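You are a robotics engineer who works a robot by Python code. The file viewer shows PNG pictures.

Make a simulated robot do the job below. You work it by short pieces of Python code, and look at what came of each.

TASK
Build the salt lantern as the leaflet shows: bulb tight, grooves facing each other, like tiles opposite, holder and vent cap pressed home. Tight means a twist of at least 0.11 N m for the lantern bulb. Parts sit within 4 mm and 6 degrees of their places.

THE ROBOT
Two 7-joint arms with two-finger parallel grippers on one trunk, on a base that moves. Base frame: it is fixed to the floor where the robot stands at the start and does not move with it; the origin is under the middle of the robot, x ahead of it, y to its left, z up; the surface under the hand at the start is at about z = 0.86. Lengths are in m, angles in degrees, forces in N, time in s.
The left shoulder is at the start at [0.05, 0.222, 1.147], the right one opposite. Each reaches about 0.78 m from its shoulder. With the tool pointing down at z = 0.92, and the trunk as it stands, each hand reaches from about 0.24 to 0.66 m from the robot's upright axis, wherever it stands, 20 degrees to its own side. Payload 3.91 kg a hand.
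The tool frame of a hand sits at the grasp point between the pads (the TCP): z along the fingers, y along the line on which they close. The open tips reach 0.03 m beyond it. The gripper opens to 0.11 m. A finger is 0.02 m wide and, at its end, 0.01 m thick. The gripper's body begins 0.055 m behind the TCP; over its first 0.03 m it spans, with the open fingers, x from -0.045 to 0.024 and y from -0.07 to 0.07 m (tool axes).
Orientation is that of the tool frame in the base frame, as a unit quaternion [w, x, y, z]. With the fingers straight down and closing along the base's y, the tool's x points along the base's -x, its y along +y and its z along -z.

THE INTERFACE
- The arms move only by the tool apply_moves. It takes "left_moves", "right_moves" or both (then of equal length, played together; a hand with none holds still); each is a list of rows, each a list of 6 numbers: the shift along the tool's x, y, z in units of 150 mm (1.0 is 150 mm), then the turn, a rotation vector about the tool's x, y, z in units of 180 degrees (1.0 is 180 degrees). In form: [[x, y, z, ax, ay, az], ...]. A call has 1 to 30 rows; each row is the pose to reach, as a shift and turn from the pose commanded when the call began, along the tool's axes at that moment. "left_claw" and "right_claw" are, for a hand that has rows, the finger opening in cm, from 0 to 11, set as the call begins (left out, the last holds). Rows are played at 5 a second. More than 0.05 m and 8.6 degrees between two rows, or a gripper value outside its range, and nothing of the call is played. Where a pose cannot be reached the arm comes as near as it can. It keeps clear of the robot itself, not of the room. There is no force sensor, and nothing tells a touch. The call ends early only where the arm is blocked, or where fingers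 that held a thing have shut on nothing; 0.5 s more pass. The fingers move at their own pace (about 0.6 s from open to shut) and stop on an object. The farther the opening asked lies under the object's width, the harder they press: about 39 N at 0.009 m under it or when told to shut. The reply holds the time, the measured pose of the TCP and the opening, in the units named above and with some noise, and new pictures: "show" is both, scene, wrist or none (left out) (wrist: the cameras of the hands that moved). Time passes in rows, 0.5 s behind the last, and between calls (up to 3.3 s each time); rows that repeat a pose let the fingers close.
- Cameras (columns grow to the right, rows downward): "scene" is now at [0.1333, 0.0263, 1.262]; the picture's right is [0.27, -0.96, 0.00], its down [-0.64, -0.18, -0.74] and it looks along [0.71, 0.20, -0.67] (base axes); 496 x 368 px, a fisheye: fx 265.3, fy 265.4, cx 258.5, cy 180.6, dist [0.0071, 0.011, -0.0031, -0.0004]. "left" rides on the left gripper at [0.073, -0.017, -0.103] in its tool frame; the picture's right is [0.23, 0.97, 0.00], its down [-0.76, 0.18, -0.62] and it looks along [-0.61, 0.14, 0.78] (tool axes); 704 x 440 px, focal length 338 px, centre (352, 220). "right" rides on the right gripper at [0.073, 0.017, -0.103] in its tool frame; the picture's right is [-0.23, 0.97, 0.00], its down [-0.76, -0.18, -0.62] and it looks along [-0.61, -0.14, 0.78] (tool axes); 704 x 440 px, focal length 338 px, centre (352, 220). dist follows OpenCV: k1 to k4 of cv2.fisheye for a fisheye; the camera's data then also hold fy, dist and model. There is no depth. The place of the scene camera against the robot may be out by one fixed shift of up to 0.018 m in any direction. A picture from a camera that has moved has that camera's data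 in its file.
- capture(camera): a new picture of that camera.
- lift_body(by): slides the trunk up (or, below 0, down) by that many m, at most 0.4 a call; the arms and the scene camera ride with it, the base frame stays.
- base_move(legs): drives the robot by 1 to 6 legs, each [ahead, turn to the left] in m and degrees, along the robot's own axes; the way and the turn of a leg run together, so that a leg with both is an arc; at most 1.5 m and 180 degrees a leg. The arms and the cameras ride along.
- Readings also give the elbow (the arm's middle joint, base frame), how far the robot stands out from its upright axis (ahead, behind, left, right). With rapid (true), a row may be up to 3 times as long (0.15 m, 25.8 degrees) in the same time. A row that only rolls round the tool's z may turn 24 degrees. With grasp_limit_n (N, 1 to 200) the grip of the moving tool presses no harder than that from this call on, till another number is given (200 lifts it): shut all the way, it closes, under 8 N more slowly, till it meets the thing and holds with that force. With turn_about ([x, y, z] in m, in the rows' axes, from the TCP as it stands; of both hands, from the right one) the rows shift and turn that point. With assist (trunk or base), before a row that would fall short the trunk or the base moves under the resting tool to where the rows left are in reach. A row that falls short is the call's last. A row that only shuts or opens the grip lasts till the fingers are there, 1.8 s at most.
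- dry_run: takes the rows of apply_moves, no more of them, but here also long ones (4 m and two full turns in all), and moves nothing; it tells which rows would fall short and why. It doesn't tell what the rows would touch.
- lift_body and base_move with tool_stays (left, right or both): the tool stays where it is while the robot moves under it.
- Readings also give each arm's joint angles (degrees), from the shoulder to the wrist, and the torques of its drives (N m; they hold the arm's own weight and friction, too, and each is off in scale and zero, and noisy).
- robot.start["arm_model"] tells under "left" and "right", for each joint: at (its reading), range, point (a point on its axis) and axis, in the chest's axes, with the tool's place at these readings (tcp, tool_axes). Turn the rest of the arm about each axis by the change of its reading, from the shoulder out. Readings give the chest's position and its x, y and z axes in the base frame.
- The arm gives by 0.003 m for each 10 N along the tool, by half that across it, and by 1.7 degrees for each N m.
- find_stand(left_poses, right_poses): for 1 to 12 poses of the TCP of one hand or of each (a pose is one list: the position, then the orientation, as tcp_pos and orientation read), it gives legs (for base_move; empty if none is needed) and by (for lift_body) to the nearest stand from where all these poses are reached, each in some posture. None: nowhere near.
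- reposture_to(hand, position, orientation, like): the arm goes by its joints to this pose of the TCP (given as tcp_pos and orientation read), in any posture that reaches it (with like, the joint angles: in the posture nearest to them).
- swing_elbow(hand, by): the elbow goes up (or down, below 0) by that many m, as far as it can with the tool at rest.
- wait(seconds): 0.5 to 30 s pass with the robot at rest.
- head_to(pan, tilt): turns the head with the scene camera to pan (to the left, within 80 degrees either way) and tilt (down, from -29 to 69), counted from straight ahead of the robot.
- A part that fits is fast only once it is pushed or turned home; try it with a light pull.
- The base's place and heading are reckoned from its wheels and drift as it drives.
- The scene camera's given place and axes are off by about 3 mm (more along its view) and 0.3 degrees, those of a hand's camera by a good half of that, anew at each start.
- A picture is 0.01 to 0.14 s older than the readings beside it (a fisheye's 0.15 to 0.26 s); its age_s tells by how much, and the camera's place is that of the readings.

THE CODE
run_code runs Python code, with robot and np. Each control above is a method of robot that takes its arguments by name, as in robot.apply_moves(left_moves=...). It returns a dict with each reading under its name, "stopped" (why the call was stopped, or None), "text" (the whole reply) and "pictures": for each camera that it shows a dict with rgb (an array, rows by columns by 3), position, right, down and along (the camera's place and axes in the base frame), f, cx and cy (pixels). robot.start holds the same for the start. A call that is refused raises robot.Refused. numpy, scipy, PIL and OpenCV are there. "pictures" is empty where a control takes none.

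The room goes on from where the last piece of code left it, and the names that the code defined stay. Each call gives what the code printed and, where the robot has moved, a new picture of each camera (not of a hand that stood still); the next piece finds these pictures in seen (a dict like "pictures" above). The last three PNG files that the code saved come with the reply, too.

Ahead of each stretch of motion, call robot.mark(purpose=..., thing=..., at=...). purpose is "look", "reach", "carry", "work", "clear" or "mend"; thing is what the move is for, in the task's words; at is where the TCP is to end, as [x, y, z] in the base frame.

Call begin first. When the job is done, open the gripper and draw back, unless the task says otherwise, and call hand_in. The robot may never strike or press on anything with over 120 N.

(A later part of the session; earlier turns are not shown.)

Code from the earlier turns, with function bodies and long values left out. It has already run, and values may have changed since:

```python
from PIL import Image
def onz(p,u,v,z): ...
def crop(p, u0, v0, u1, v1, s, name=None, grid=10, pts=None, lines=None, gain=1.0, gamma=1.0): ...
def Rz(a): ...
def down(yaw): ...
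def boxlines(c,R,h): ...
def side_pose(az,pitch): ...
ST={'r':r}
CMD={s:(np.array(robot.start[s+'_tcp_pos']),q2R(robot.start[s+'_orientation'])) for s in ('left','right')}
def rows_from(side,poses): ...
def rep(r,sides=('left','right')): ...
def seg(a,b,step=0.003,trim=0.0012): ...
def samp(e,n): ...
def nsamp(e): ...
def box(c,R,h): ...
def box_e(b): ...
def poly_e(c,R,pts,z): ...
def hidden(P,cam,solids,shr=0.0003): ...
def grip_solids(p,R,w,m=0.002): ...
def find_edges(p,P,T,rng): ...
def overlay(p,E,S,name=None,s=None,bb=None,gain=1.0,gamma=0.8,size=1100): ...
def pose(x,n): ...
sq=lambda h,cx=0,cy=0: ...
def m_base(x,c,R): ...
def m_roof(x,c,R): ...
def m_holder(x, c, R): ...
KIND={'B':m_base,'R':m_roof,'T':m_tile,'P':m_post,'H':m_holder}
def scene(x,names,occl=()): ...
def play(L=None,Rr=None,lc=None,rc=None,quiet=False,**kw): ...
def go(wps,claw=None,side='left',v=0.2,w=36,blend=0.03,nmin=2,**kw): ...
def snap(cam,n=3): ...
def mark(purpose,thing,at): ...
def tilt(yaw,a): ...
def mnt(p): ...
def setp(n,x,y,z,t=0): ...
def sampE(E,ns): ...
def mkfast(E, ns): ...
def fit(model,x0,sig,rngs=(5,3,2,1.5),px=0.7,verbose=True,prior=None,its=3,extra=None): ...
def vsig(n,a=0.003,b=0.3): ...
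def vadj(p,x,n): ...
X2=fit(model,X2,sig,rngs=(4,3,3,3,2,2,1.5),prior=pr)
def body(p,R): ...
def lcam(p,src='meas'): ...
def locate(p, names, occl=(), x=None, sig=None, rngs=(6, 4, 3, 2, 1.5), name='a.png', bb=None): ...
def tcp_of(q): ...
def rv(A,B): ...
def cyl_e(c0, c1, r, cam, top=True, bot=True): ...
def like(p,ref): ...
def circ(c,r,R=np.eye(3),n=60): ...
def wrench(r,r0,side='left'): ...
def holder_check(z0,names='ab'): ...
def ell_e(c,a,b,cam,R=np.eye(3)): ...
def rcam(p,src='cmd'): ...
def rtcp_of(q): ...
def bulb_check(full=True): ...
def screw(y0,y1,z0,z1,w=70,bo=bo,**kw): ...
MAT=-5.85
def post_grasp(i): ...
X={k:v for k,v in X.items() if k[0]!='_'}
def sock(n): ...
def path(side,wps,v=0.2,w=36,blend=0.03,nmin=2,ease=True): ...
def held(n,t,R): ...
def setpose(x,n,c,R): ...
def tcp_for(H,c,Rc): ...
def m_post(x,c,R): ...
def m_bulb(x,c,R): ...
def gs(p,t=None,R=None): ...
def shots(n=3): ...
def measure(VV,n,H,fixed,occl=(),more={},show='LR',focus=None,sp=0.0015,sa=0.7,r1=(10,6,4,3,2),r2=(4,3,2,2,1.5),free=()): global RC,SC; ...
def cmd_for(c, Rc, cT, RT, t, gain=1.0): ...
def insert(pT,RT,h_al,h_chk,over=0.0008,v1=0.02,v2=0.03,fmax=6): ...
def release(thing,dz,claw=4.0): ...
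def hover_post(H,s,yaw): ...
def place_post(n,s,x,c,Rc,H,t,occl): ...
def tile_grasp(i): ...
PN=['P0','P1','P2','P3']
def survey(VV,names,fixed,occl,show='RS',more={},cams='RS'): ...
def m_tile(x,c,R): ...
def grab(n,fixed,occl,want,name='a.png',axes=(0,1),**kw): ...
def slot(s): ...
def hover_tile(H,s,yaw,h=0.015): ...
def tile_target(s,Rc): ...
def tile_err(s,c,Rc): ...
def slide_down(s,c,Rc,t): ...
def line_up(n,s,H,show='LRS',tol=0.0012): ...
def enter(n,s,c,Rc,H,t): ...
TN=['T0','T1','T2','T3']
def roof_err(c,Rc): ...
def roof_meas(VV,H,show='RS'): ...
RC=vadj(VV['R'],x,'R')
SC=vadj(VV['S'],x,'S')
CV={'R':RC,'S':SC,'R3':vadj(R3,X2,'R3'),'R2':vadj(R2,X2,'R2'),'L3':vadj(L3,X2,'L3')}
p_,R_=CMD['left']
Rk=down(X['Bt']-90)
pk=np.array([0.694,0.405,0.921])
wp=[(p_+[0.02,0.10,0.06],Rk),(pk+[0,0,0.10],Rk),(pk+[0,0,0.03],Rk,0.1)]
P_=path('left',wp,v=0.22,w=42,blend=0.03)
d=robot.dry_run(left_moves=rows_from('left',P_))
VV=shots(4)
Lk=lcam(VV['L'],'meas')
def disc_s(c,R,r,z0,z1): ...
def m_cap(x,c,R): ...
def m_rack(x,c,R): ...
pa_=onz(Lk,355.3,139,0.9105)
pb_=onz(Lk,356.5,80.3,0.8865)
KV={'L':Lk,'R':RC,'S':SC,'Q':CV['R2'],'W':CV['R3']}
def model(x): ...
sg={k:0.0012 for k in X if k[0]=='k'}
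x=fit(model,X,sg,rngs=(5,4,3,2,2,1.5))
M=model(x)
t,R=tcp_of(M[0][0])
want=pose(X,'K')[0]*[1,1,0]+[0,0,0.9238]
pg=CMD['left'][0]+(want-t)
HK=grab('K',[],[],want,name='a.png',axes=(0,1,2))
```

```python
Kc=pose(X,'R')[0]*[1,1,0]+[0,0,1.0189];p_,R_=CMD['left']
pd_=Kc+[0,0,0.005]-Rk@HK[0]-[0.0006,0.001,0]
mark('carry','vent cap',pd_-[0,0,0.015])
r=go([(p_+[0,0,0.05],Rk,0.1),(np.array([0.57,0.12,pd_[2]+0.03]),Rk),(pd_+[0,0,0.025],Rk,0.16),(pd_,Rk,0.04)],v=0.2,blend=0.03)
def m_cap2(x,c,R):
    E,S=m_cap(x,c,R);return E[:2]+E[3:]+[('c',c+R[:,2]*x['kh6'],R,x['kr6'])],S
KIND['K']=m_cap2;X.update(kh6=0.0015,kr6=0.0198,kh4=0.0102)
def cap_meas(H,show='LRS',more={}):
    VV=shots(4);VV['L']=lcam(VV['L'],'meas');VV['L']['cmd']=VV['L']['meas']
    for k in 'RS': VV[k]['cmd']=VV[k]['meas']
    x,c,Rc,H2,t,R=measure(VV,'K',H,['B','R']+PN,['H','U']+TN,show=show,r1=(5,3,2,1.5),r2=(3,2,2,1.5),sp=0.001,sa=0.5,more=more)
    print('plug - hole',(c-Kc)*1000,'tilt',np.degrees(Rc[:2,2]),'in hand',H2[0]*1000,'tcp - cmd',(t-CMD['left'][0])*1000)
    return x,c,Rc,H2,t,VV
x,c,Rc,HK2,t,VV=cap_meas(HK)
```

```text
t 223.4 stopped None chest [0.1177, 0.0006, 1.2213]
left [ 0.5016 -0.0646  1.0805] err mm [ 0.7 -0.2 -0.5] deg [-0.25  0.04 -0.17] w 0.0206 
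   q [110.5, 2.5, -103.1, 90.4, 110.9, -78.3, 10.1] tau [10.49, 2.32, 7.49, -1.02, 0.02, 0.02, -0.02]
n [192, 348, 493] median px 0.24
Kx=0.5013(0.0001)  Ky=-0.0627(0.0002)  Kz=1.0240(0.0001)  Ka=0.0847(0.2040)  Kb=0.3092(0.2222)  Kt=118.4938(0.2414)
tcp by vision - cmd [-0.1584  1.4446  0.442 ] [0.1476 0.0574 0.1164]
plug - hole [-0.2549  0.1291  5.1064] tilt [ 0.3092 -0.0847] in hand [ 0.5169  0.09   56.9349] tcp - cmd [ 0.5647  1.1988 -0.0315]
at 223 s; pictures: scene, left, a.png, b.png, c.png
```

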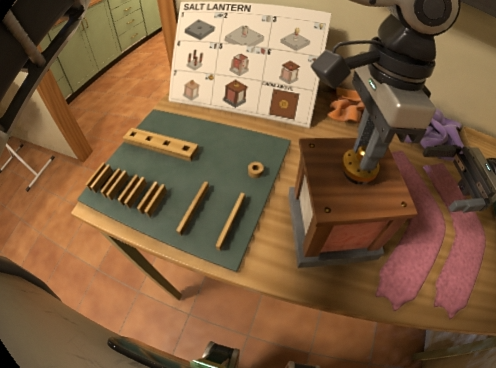

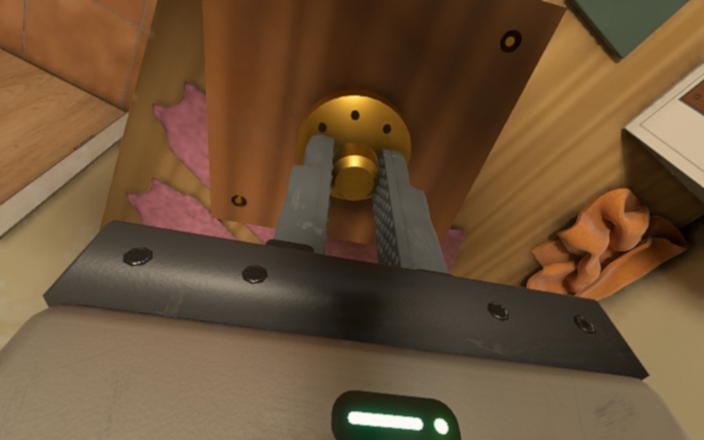

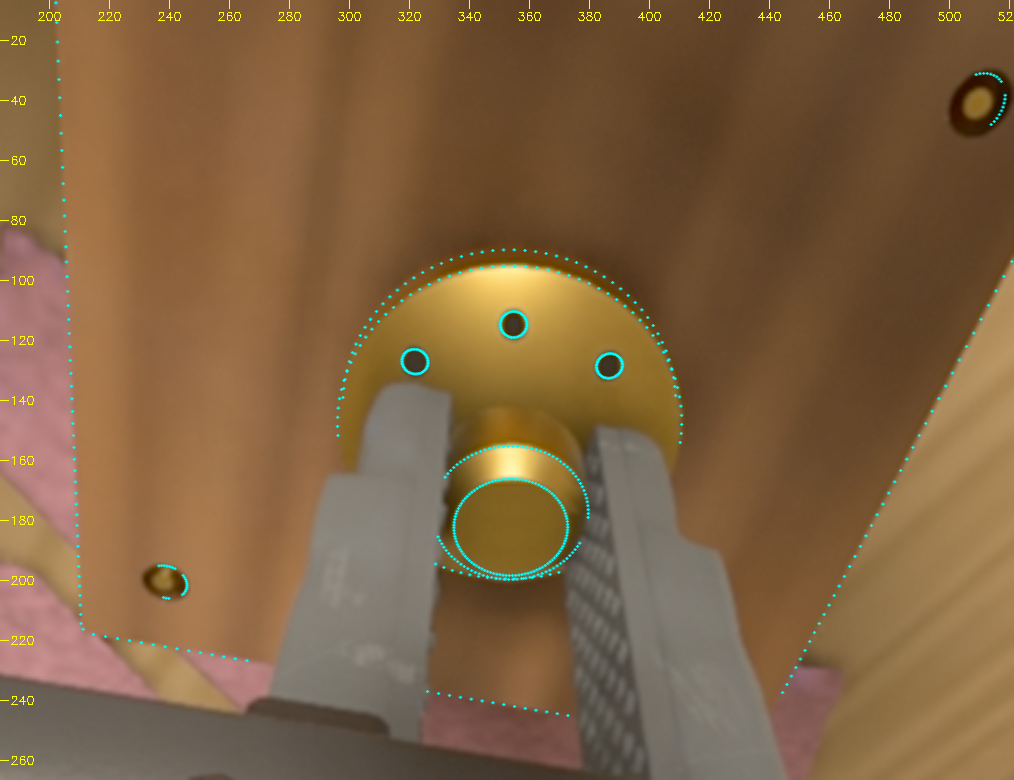

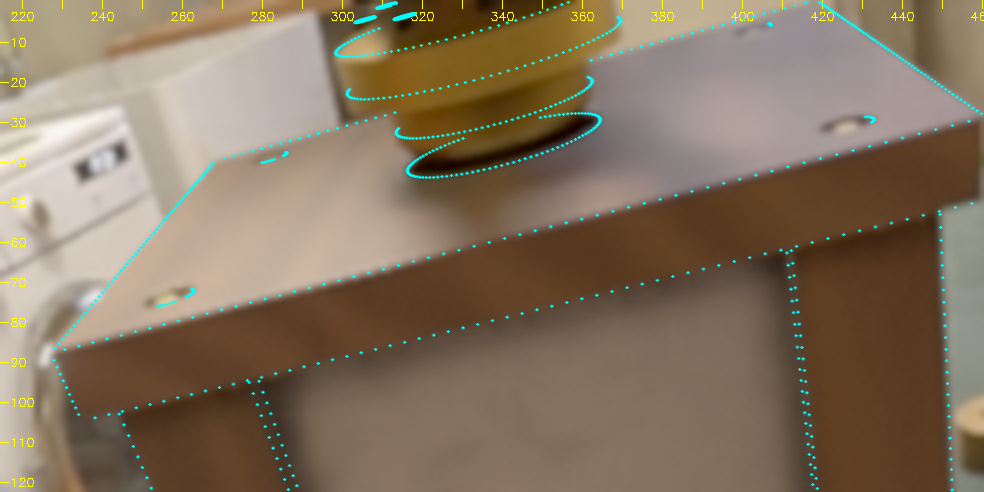

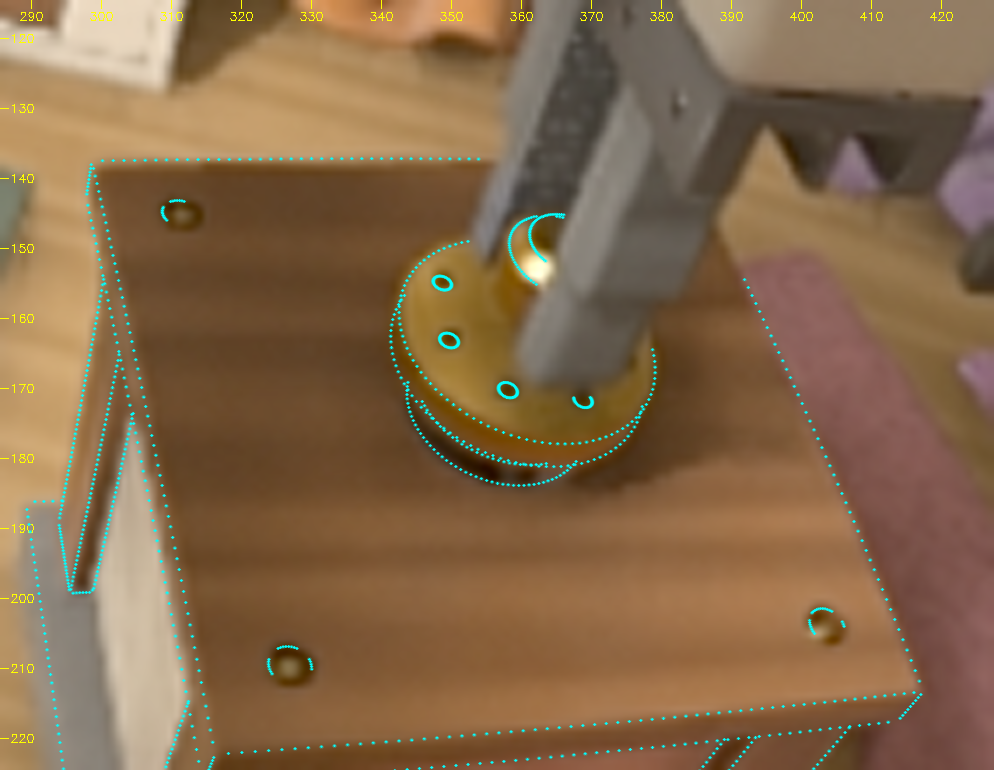

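```python
rfree=ST['r'];pK=CMD['left'][0]+(Kc-c)
mark('work','vent cap',pK-[0,0,0.010])
r=go([(pK+[0,0,0.004],Rk),(pK-[0,0,0.0125],Rk)],v=0.018,blend=0.0005)
print('force',wrench(r,rfree))
x,c,Rc,HK3,t,VV=cap_meas(HK2,'L')
crop(VV['R'],280,0,400,70,10,'b.png',gamma=0.75)
```

```text
t 224.9 stopped None chest [0.1179, -0.0001, 1.2214]
left [ 0.5007 -0.0629  1.0687] err mm [-0.4  1.6  5.3] deg [-0.39 -0.14 -0.26] w 0.0206 
   q [110.0, 2.4, -104.8, 90.9, 110.2, -76.2, 10.3] tau [7.14, 1.77, 3.53, -0.43, 0.0, 0.01, -0.03]
force [  1.72   0.76 -12.26  -0.14   0.28  -0.  ]
n [182, 400, 468] median px 0.23
Kx=0.5016(0.0001)  Ky=-0.0627(0.0002)  Kz=1.0119(0.0001)  Ka=-0.2231(0.1749)  Kb=-0.1670(0.1693)  Kt=118.4052(0.2302)
tcp by vision - cmd [0.5899 0.1155 0.3157] [ 0.1035 -0.2005  0.1297]
plug - hole [ 0.0729  0.1774 -6.9826] tilt [-0.167   0.2231] in hand [ 0.3688  0.086  57.098 ] tcp - cmd [0.1582 1.6989 5.6487]
at 225 s; pictures: scene, right, left, a.png, b.png
```

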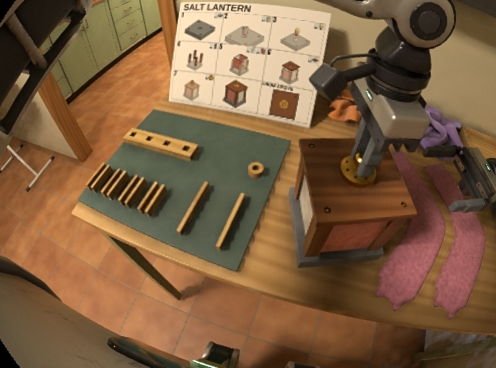

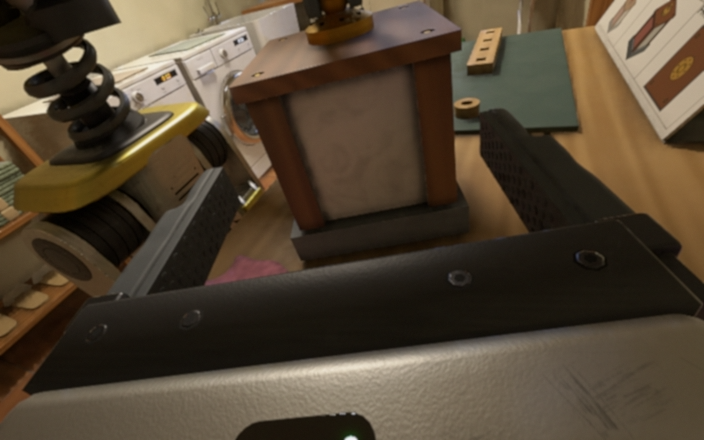

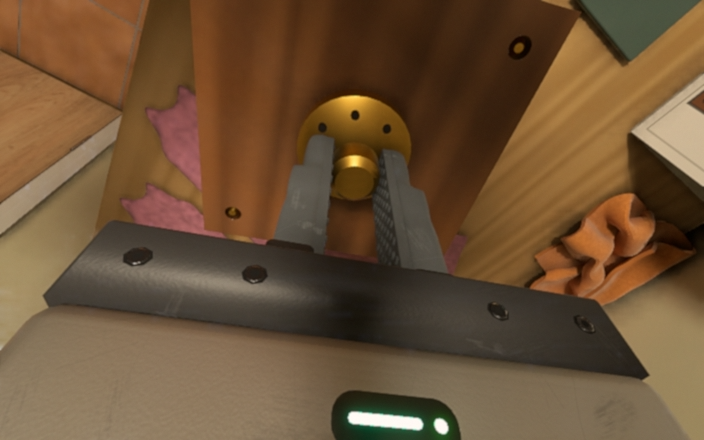

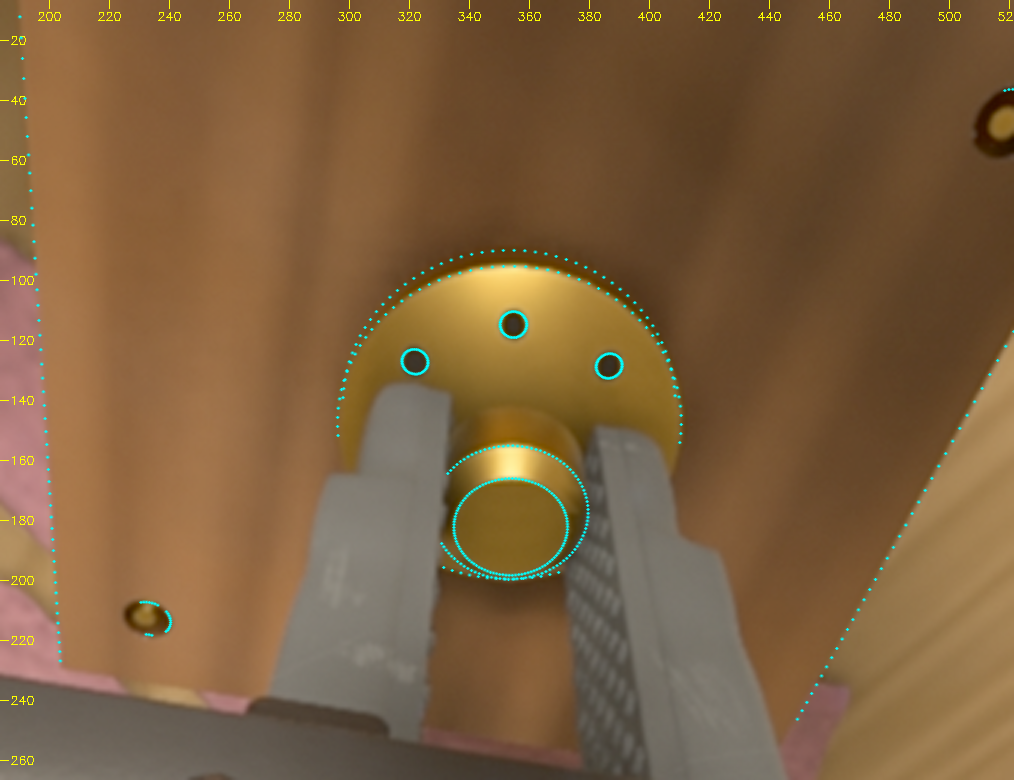

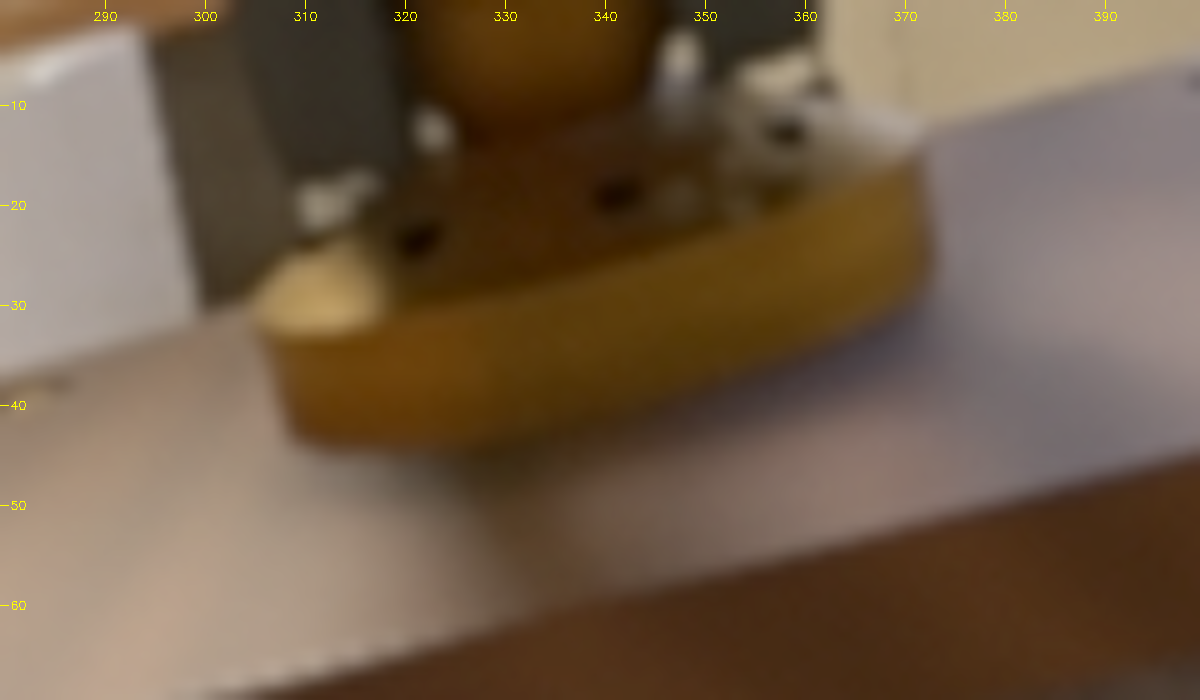

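```python
r=go([(pK-[0,0,0.0215],Rk)],v=0.018)
print('force',wrench(r,rfree))
x,c,Rc,HK3,t,VV=cap_meas(HK2,'R',more={'kh4':0.001})
print('rim gap mm',(c[2]+x['kh4']-Kc[2])*1000)
crop(VV['R'],280,0,400,70,10,'a.png',gamma=0.75)
```

```text
t 226.0 stopped None chest [0.1173, 0.0022, 1.2214]
left [ 0.5014 -0.0643  1.0682] err mm [ 0.3  0.2 13.8] deg [-0.43 -0.39 -0.01] w 0.0206 
   q [109.7, 2.3, -104.7, 90.8, 109.8, -76.2, 10.4] tau [1.97, -3.0, -2.91, 1.71, 0.15, 0.29, 0.09]
force [  1.27  -1.59 -34.48   0.     0.24   0.12]
n [187, 395, 470] median px 0.22
Kx=0.5014(0.0001)  Ky=-0.0629(0.0002)  Kz=1.0110(0.0001)  Ka=0.0174(0.1739)  Kb=-0.0540(0.1736)  Kt=118.4466(0.2305)  kh4=0.0081(0.0002)
tcp by vision - cmd [-0.3242  1.141  -0.1284] [ 0.0871 -0.0948 -0.0329]
plug - hole [-0.1098 -0.0648 -7.8739] tilt [-0.054  -0.0174] in hand [ 0.5868  0.0333 57.044 ] tcp - cmd [-0.056   1.3244 13.7046]
rim gap mm 0.22406309896716436
at 226 s; pictures: scene, right, b.png, a.png
```

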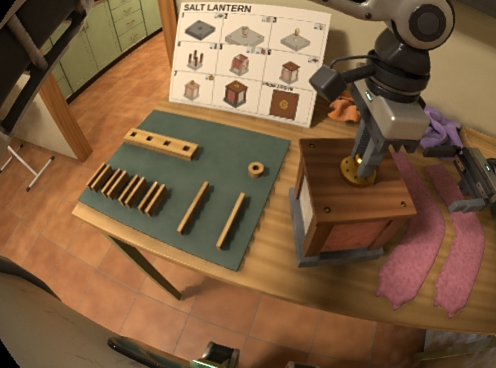

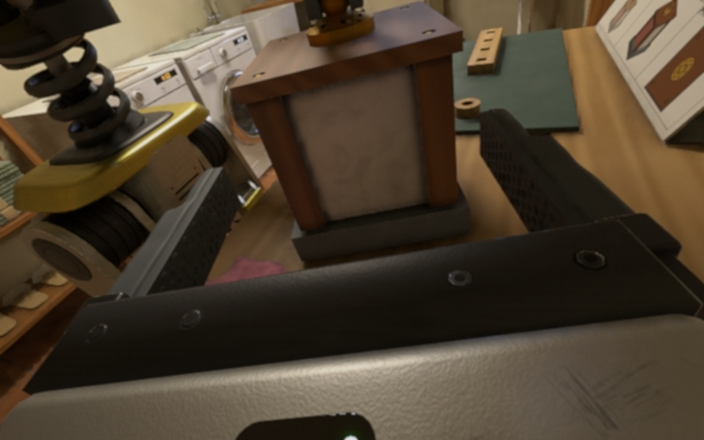

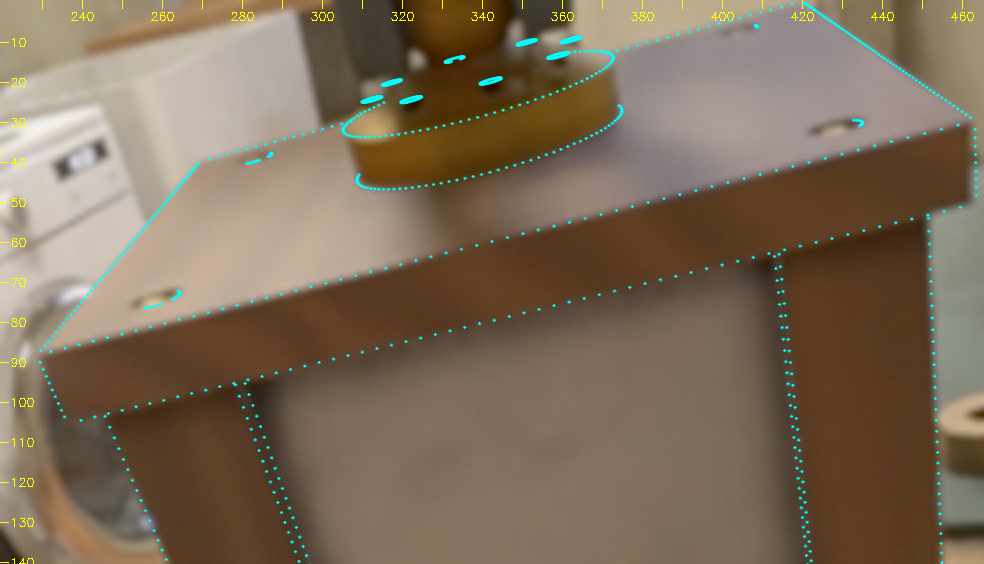

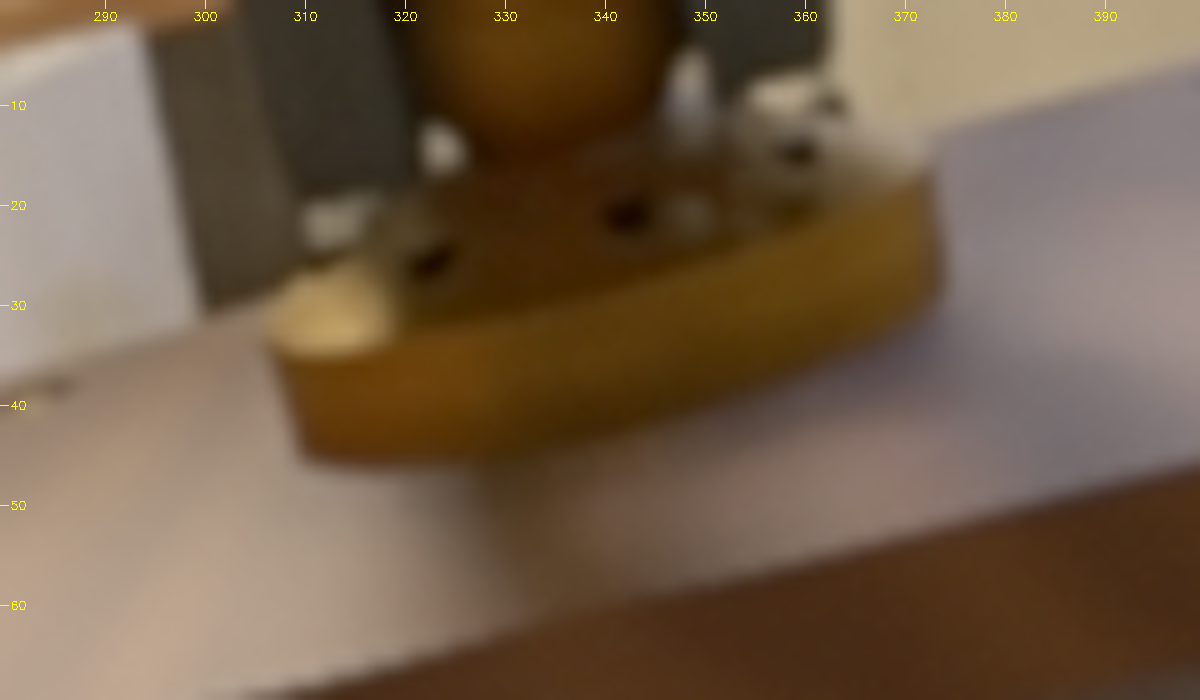

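```python
X['kh4']=0.0081;R_before=VV['R'];L_before=VV['L']
r=go([(pK-[0,0,0.0055],Rk)],v=0.025)
print('force',wrench(r,rfree))
VV=shots(4)
G={k:gs(p) for k,p in VV.items()}
def model(x):
    E,S=scene(x,['B','R','K']+PN,['H','U']+TN);return [(vadj(p,x,k),E,S+G[k]) for k,p in VV.items()]
x0=dict(X);setpose(x0,'K',c+[0,0,0.001],Rc);x0['Rz']+=0.001
xx=fit(model,x0,{'Kx':.0005,'Ky':.0005,'Kz':.002,'Rz':.002,'Ra':.5,'Rb':.5,**vsig('L',0.002,0.2),**vsig('R',0.001,0.1),**vsig('S',0.001,0.1)},rngs=(4,3,2,2,1.5))
print('cap - roof mm',(xx['Kz']-xx['Rz'])*1000,'roof rise',(xx['Rz']-X['Rz'])*1000)
Image.fromarray(np.vstack([crop(R_before,220,0,470,110,5,gamma=0.75),crop(VV['R'],220,0,470,110,5,gamma=0.75)])).save('a.png')
```

```text
t 227.5 stopped None chest [0.119, -0.0004, 1.2204]
left [ 0.5007 -0.0644  1.0688] err mm [-0.4  0.1 -1.6] deg [-0.09  0.07 -0.17] w 0.0206 
   q [109.8, 2.4, -104.2, 90.8, 110.2, -77.0, 10.4] tau [11.5, 3.63, 8.21, -1.55, 0.08, -0.09, -0.07]
force [ 0.59  1.26  3.47 -0.13  0.19 -0.04]
n [206, 444, 494] median px 0.26
Kx=0.5015(0.0001)  Ky=-0.0629(0.0001)  Kz=1.0126(0.0002)  Rz=1.0201(0.0002)  Ra=0.0801(0.0848)  Rb=0.4437(0.0726)
cap - roof mm -7.525032724341019 roof rise 1.5306524562177515
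at 228 s; pictures: scene, right, a.png
```

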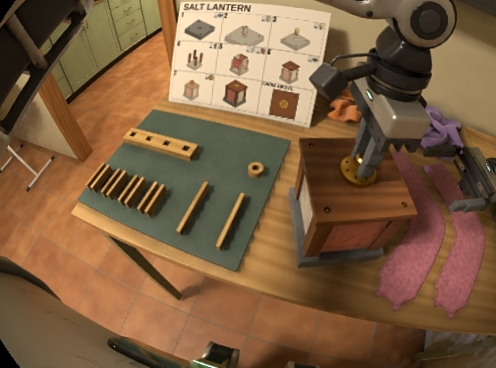

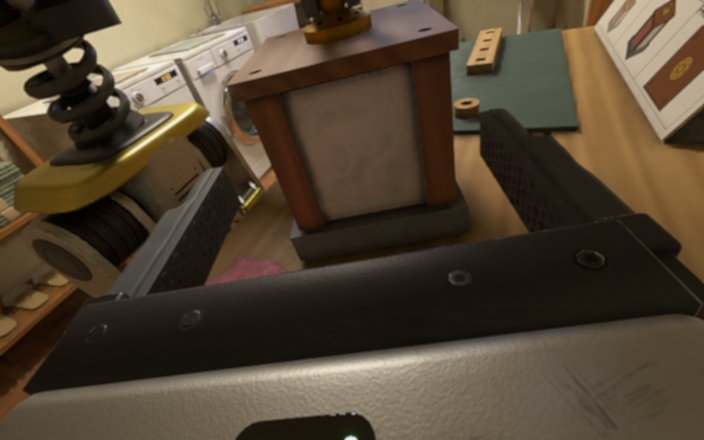

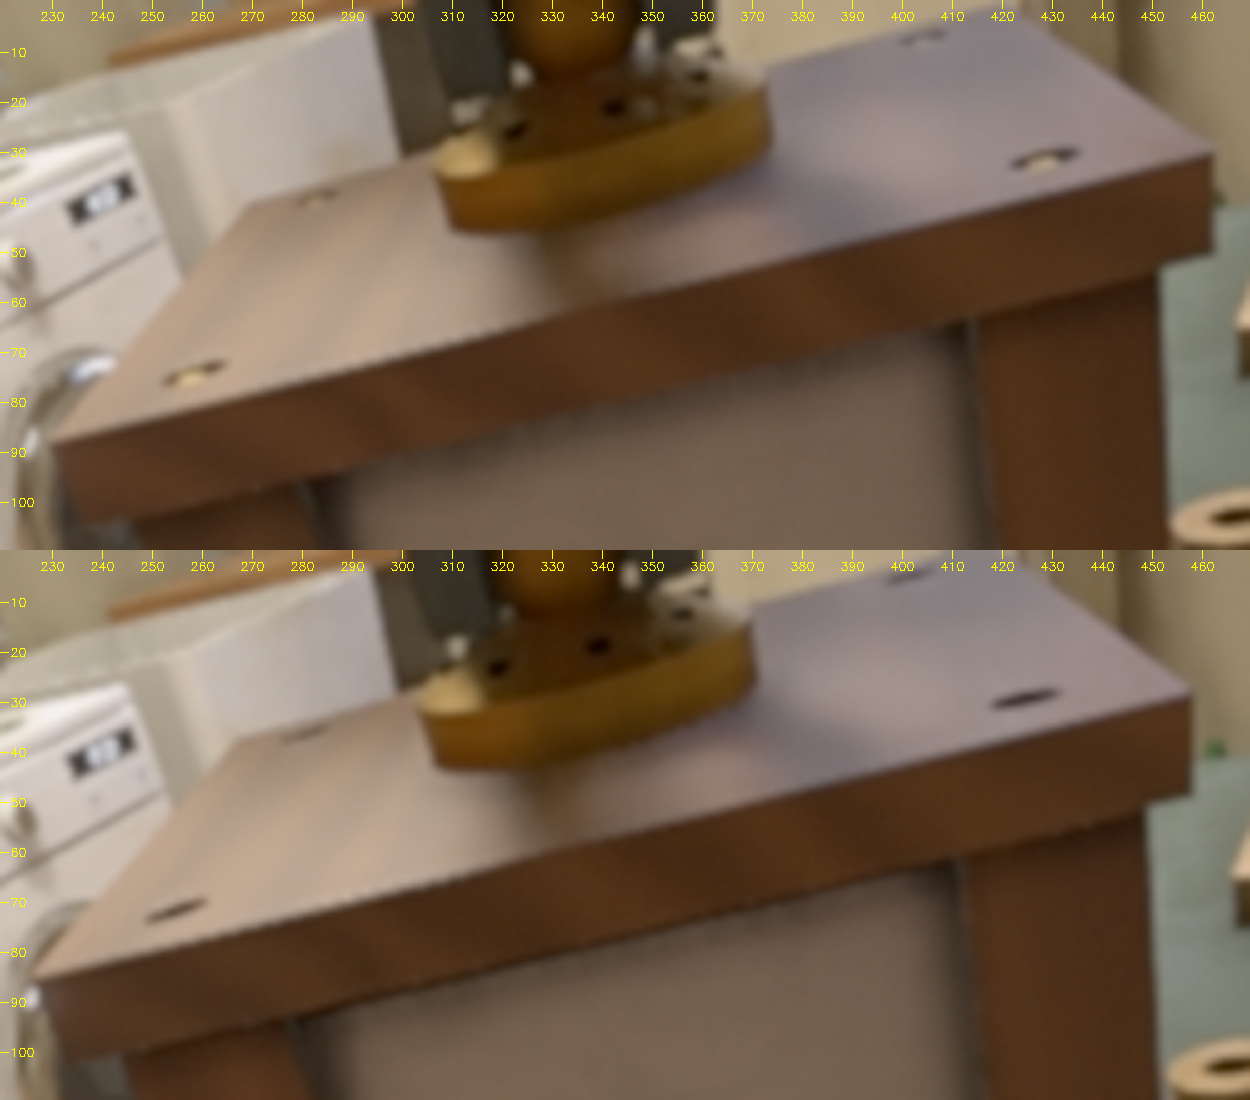

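```python
mark('work','vent cap',pK-[0,0,0.011])
go([(pK-np.array([0,0,0.011]),Rk)],v=0.02)
r=ST['r'];print(r['left_tcp_pos'],r['left_grip_width'],r['stopped'], wrench(r,rfree))
```

```text
t 228.4 stopped None chest [0.1185, -0.0002, 1.2206]
left [ 0.5019 -0.0656  1.0688] err mm [ 0.8 -1.1  3.9] deg [-0.43 -0.39 -0.01] w 0.0206 
   q [109.5, 2.4, -104.4, 90.9, 109.6, -76.5, 10.6] tau [9.67, 1.3, 6.06, -1.11, 0.05, -0.06, -0.04]
[0.5019, -0.0656, 1.0688] 0.0206 None [ 0.89 -0.03 -3.88  0.08  0.19 -0.01]
at 228 s; pictures: scene
```

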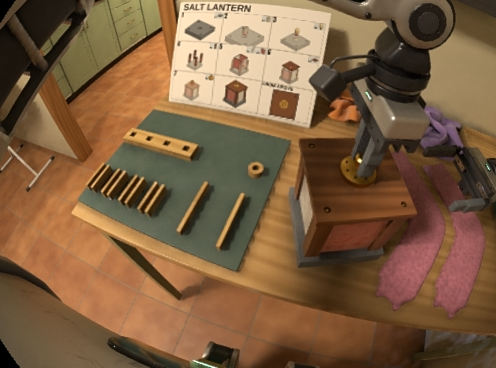

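```python
VV=shots(4); x=survey(VV,['R'],['B']+PN,['H','U']+TN,show='R')
crop(VV['R'],220,0,490,200,4,'d.png')
```

```text
R [  0.7  -0.2 131.4] [ 0.  -0.1  0.2]
at 228 s; pictures: a.png, d.png
```

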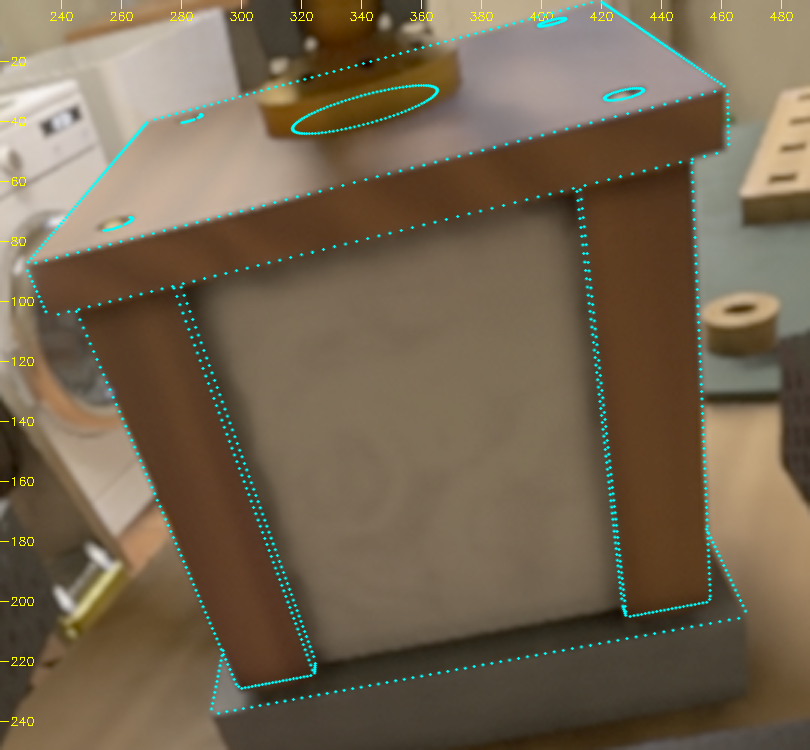

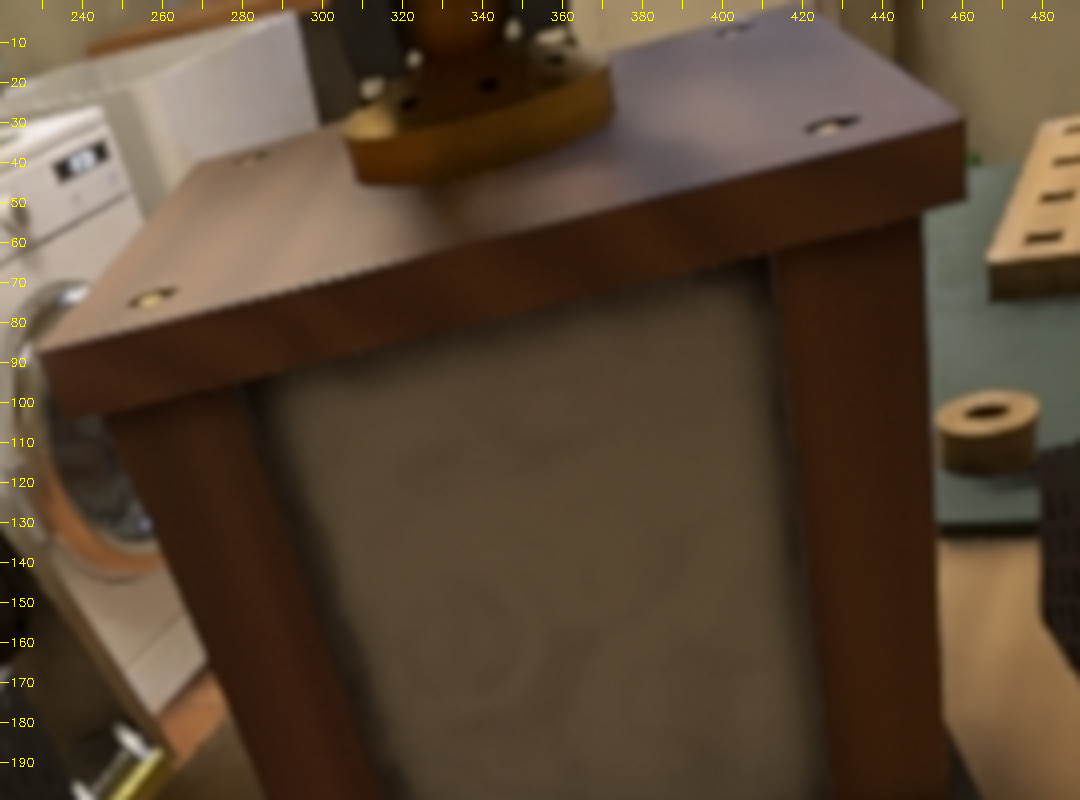

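```python
release('vent cap',0.003,claw=6)
p,R=CMD['left']
end=np.array([0.47,0.13,1.15])
mark('clear','vent cap',end)
go([(p+[0,0,0.065],Rk,0.12),(end,Rk)],v=0.2)
```

```text
t 231.7 stopped None chest [0.1189, -0.0004, 1.2201]
left [0.4703 0.1276 1.1493] err mm [ 0.3 -2.4 -0.7] deg [ 0.02 -0.16 -0.1 ] w 0.0596 
   q [121.4, 40.6, -101.3, 117.8, 115.1, -87.7, 1.2] tau [8.78, -2.07, 6.62, -1.41, 0.07, -0.1, 0.01]
at 232 s; pictures: scene, right, left
```

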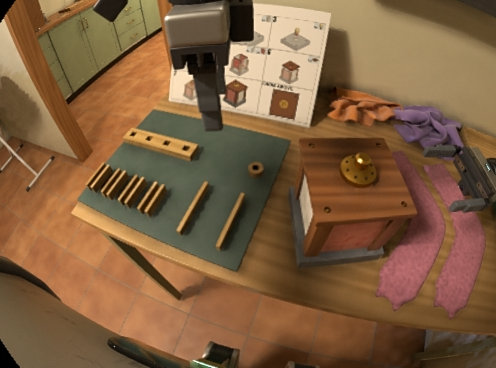

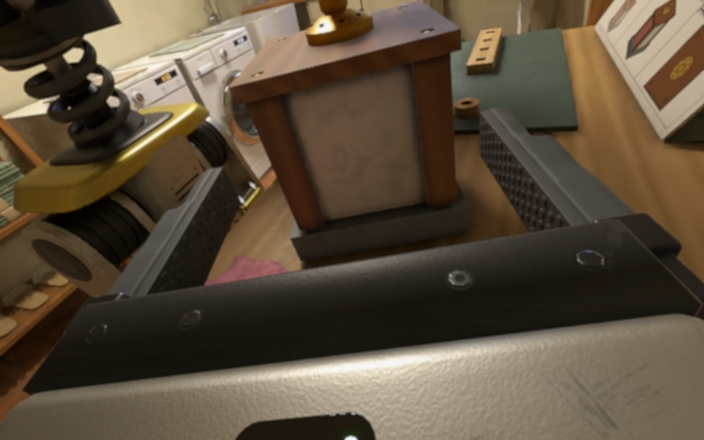

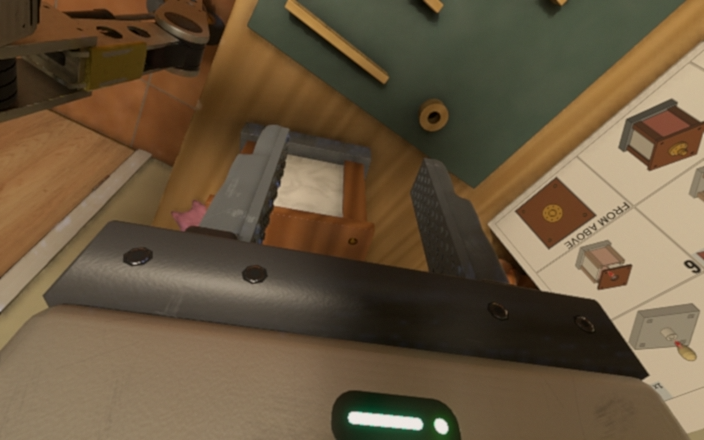

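```python
VV=shots(4); x=survey(VV,['R']+PN,['B'],['H','U']+TN,show='')
crop(VV['R'],220,0,490,270,3.5,'a.png')
crop(VV['S'],275,120,430,280,6,'b.png')
crop(VV['L'],220,110,400,270,5,'c.png')
```

```text
R [  0.8  -0.  131.3] [ 0.  -0.   0.2]
P0 D foot [0.  0.  1.3] top [  0.   -0.2 119.8] rot [ 0.1  0.  -0. ]
P1 C foot [ 0.1 -0.   1.1] top [  0.1   0.  119.6] rot [-0.  -0.   0.2]
P2 B foot [ 0.1 -0.   0.8] top [  0.2  -0.1 119.3] rot [ 0.   0.1 -0.4]
P3 A foot [ 0.1 -0.1  1.2] top [  0.2  -0.3 119.7] rot [0.1 0.1 0.2]
at 232 s; pictures: a.png, b.png, c.png
```

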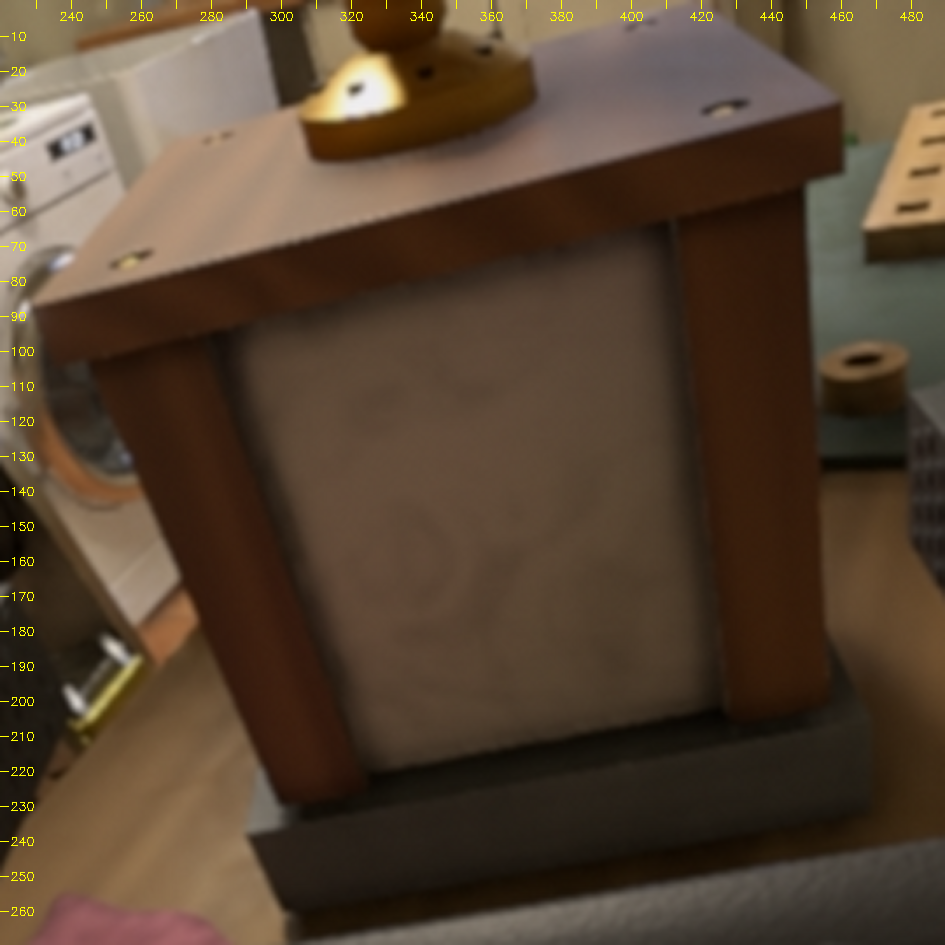

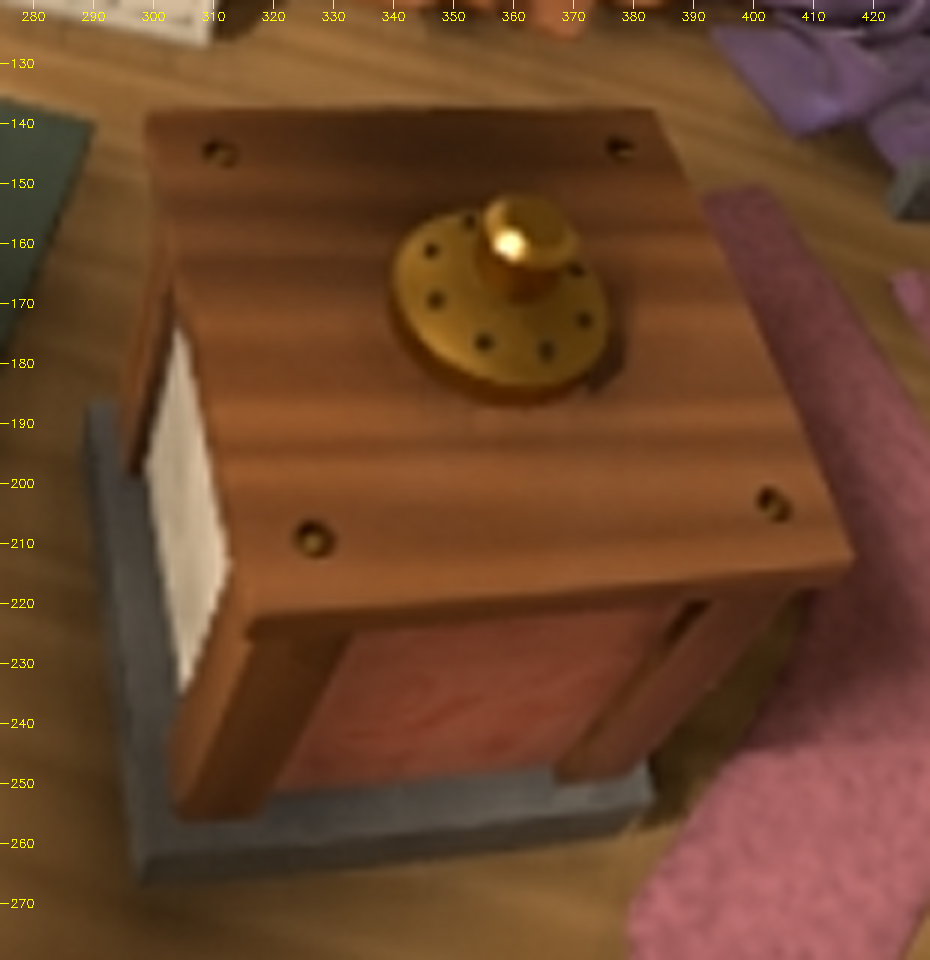

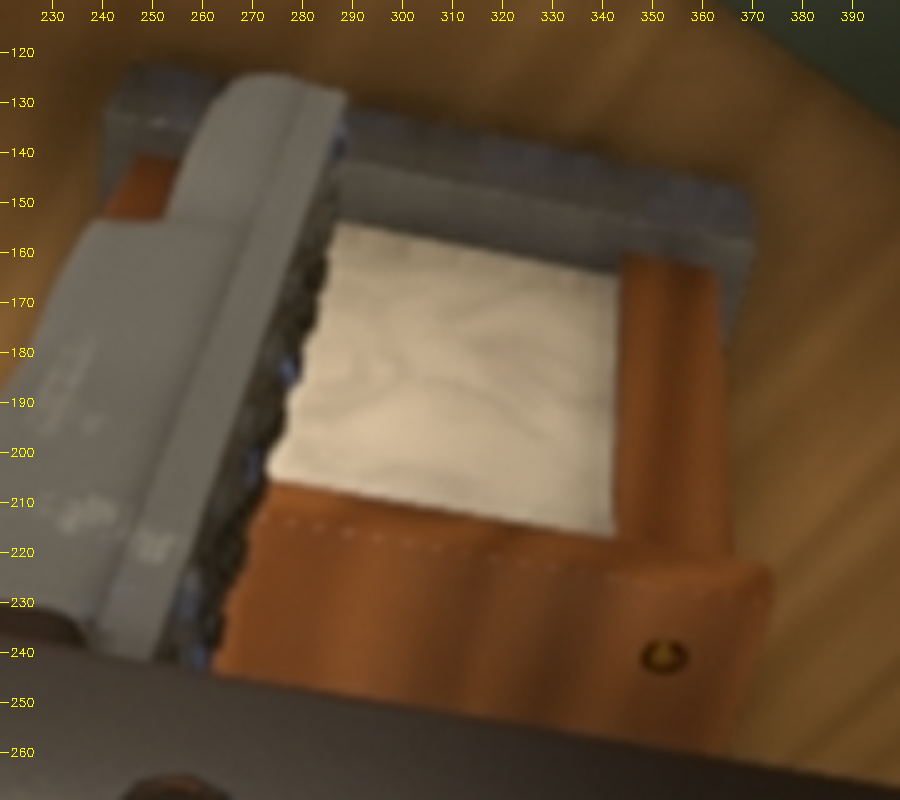

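Request:
hand_in()

```text
Handed in.
```

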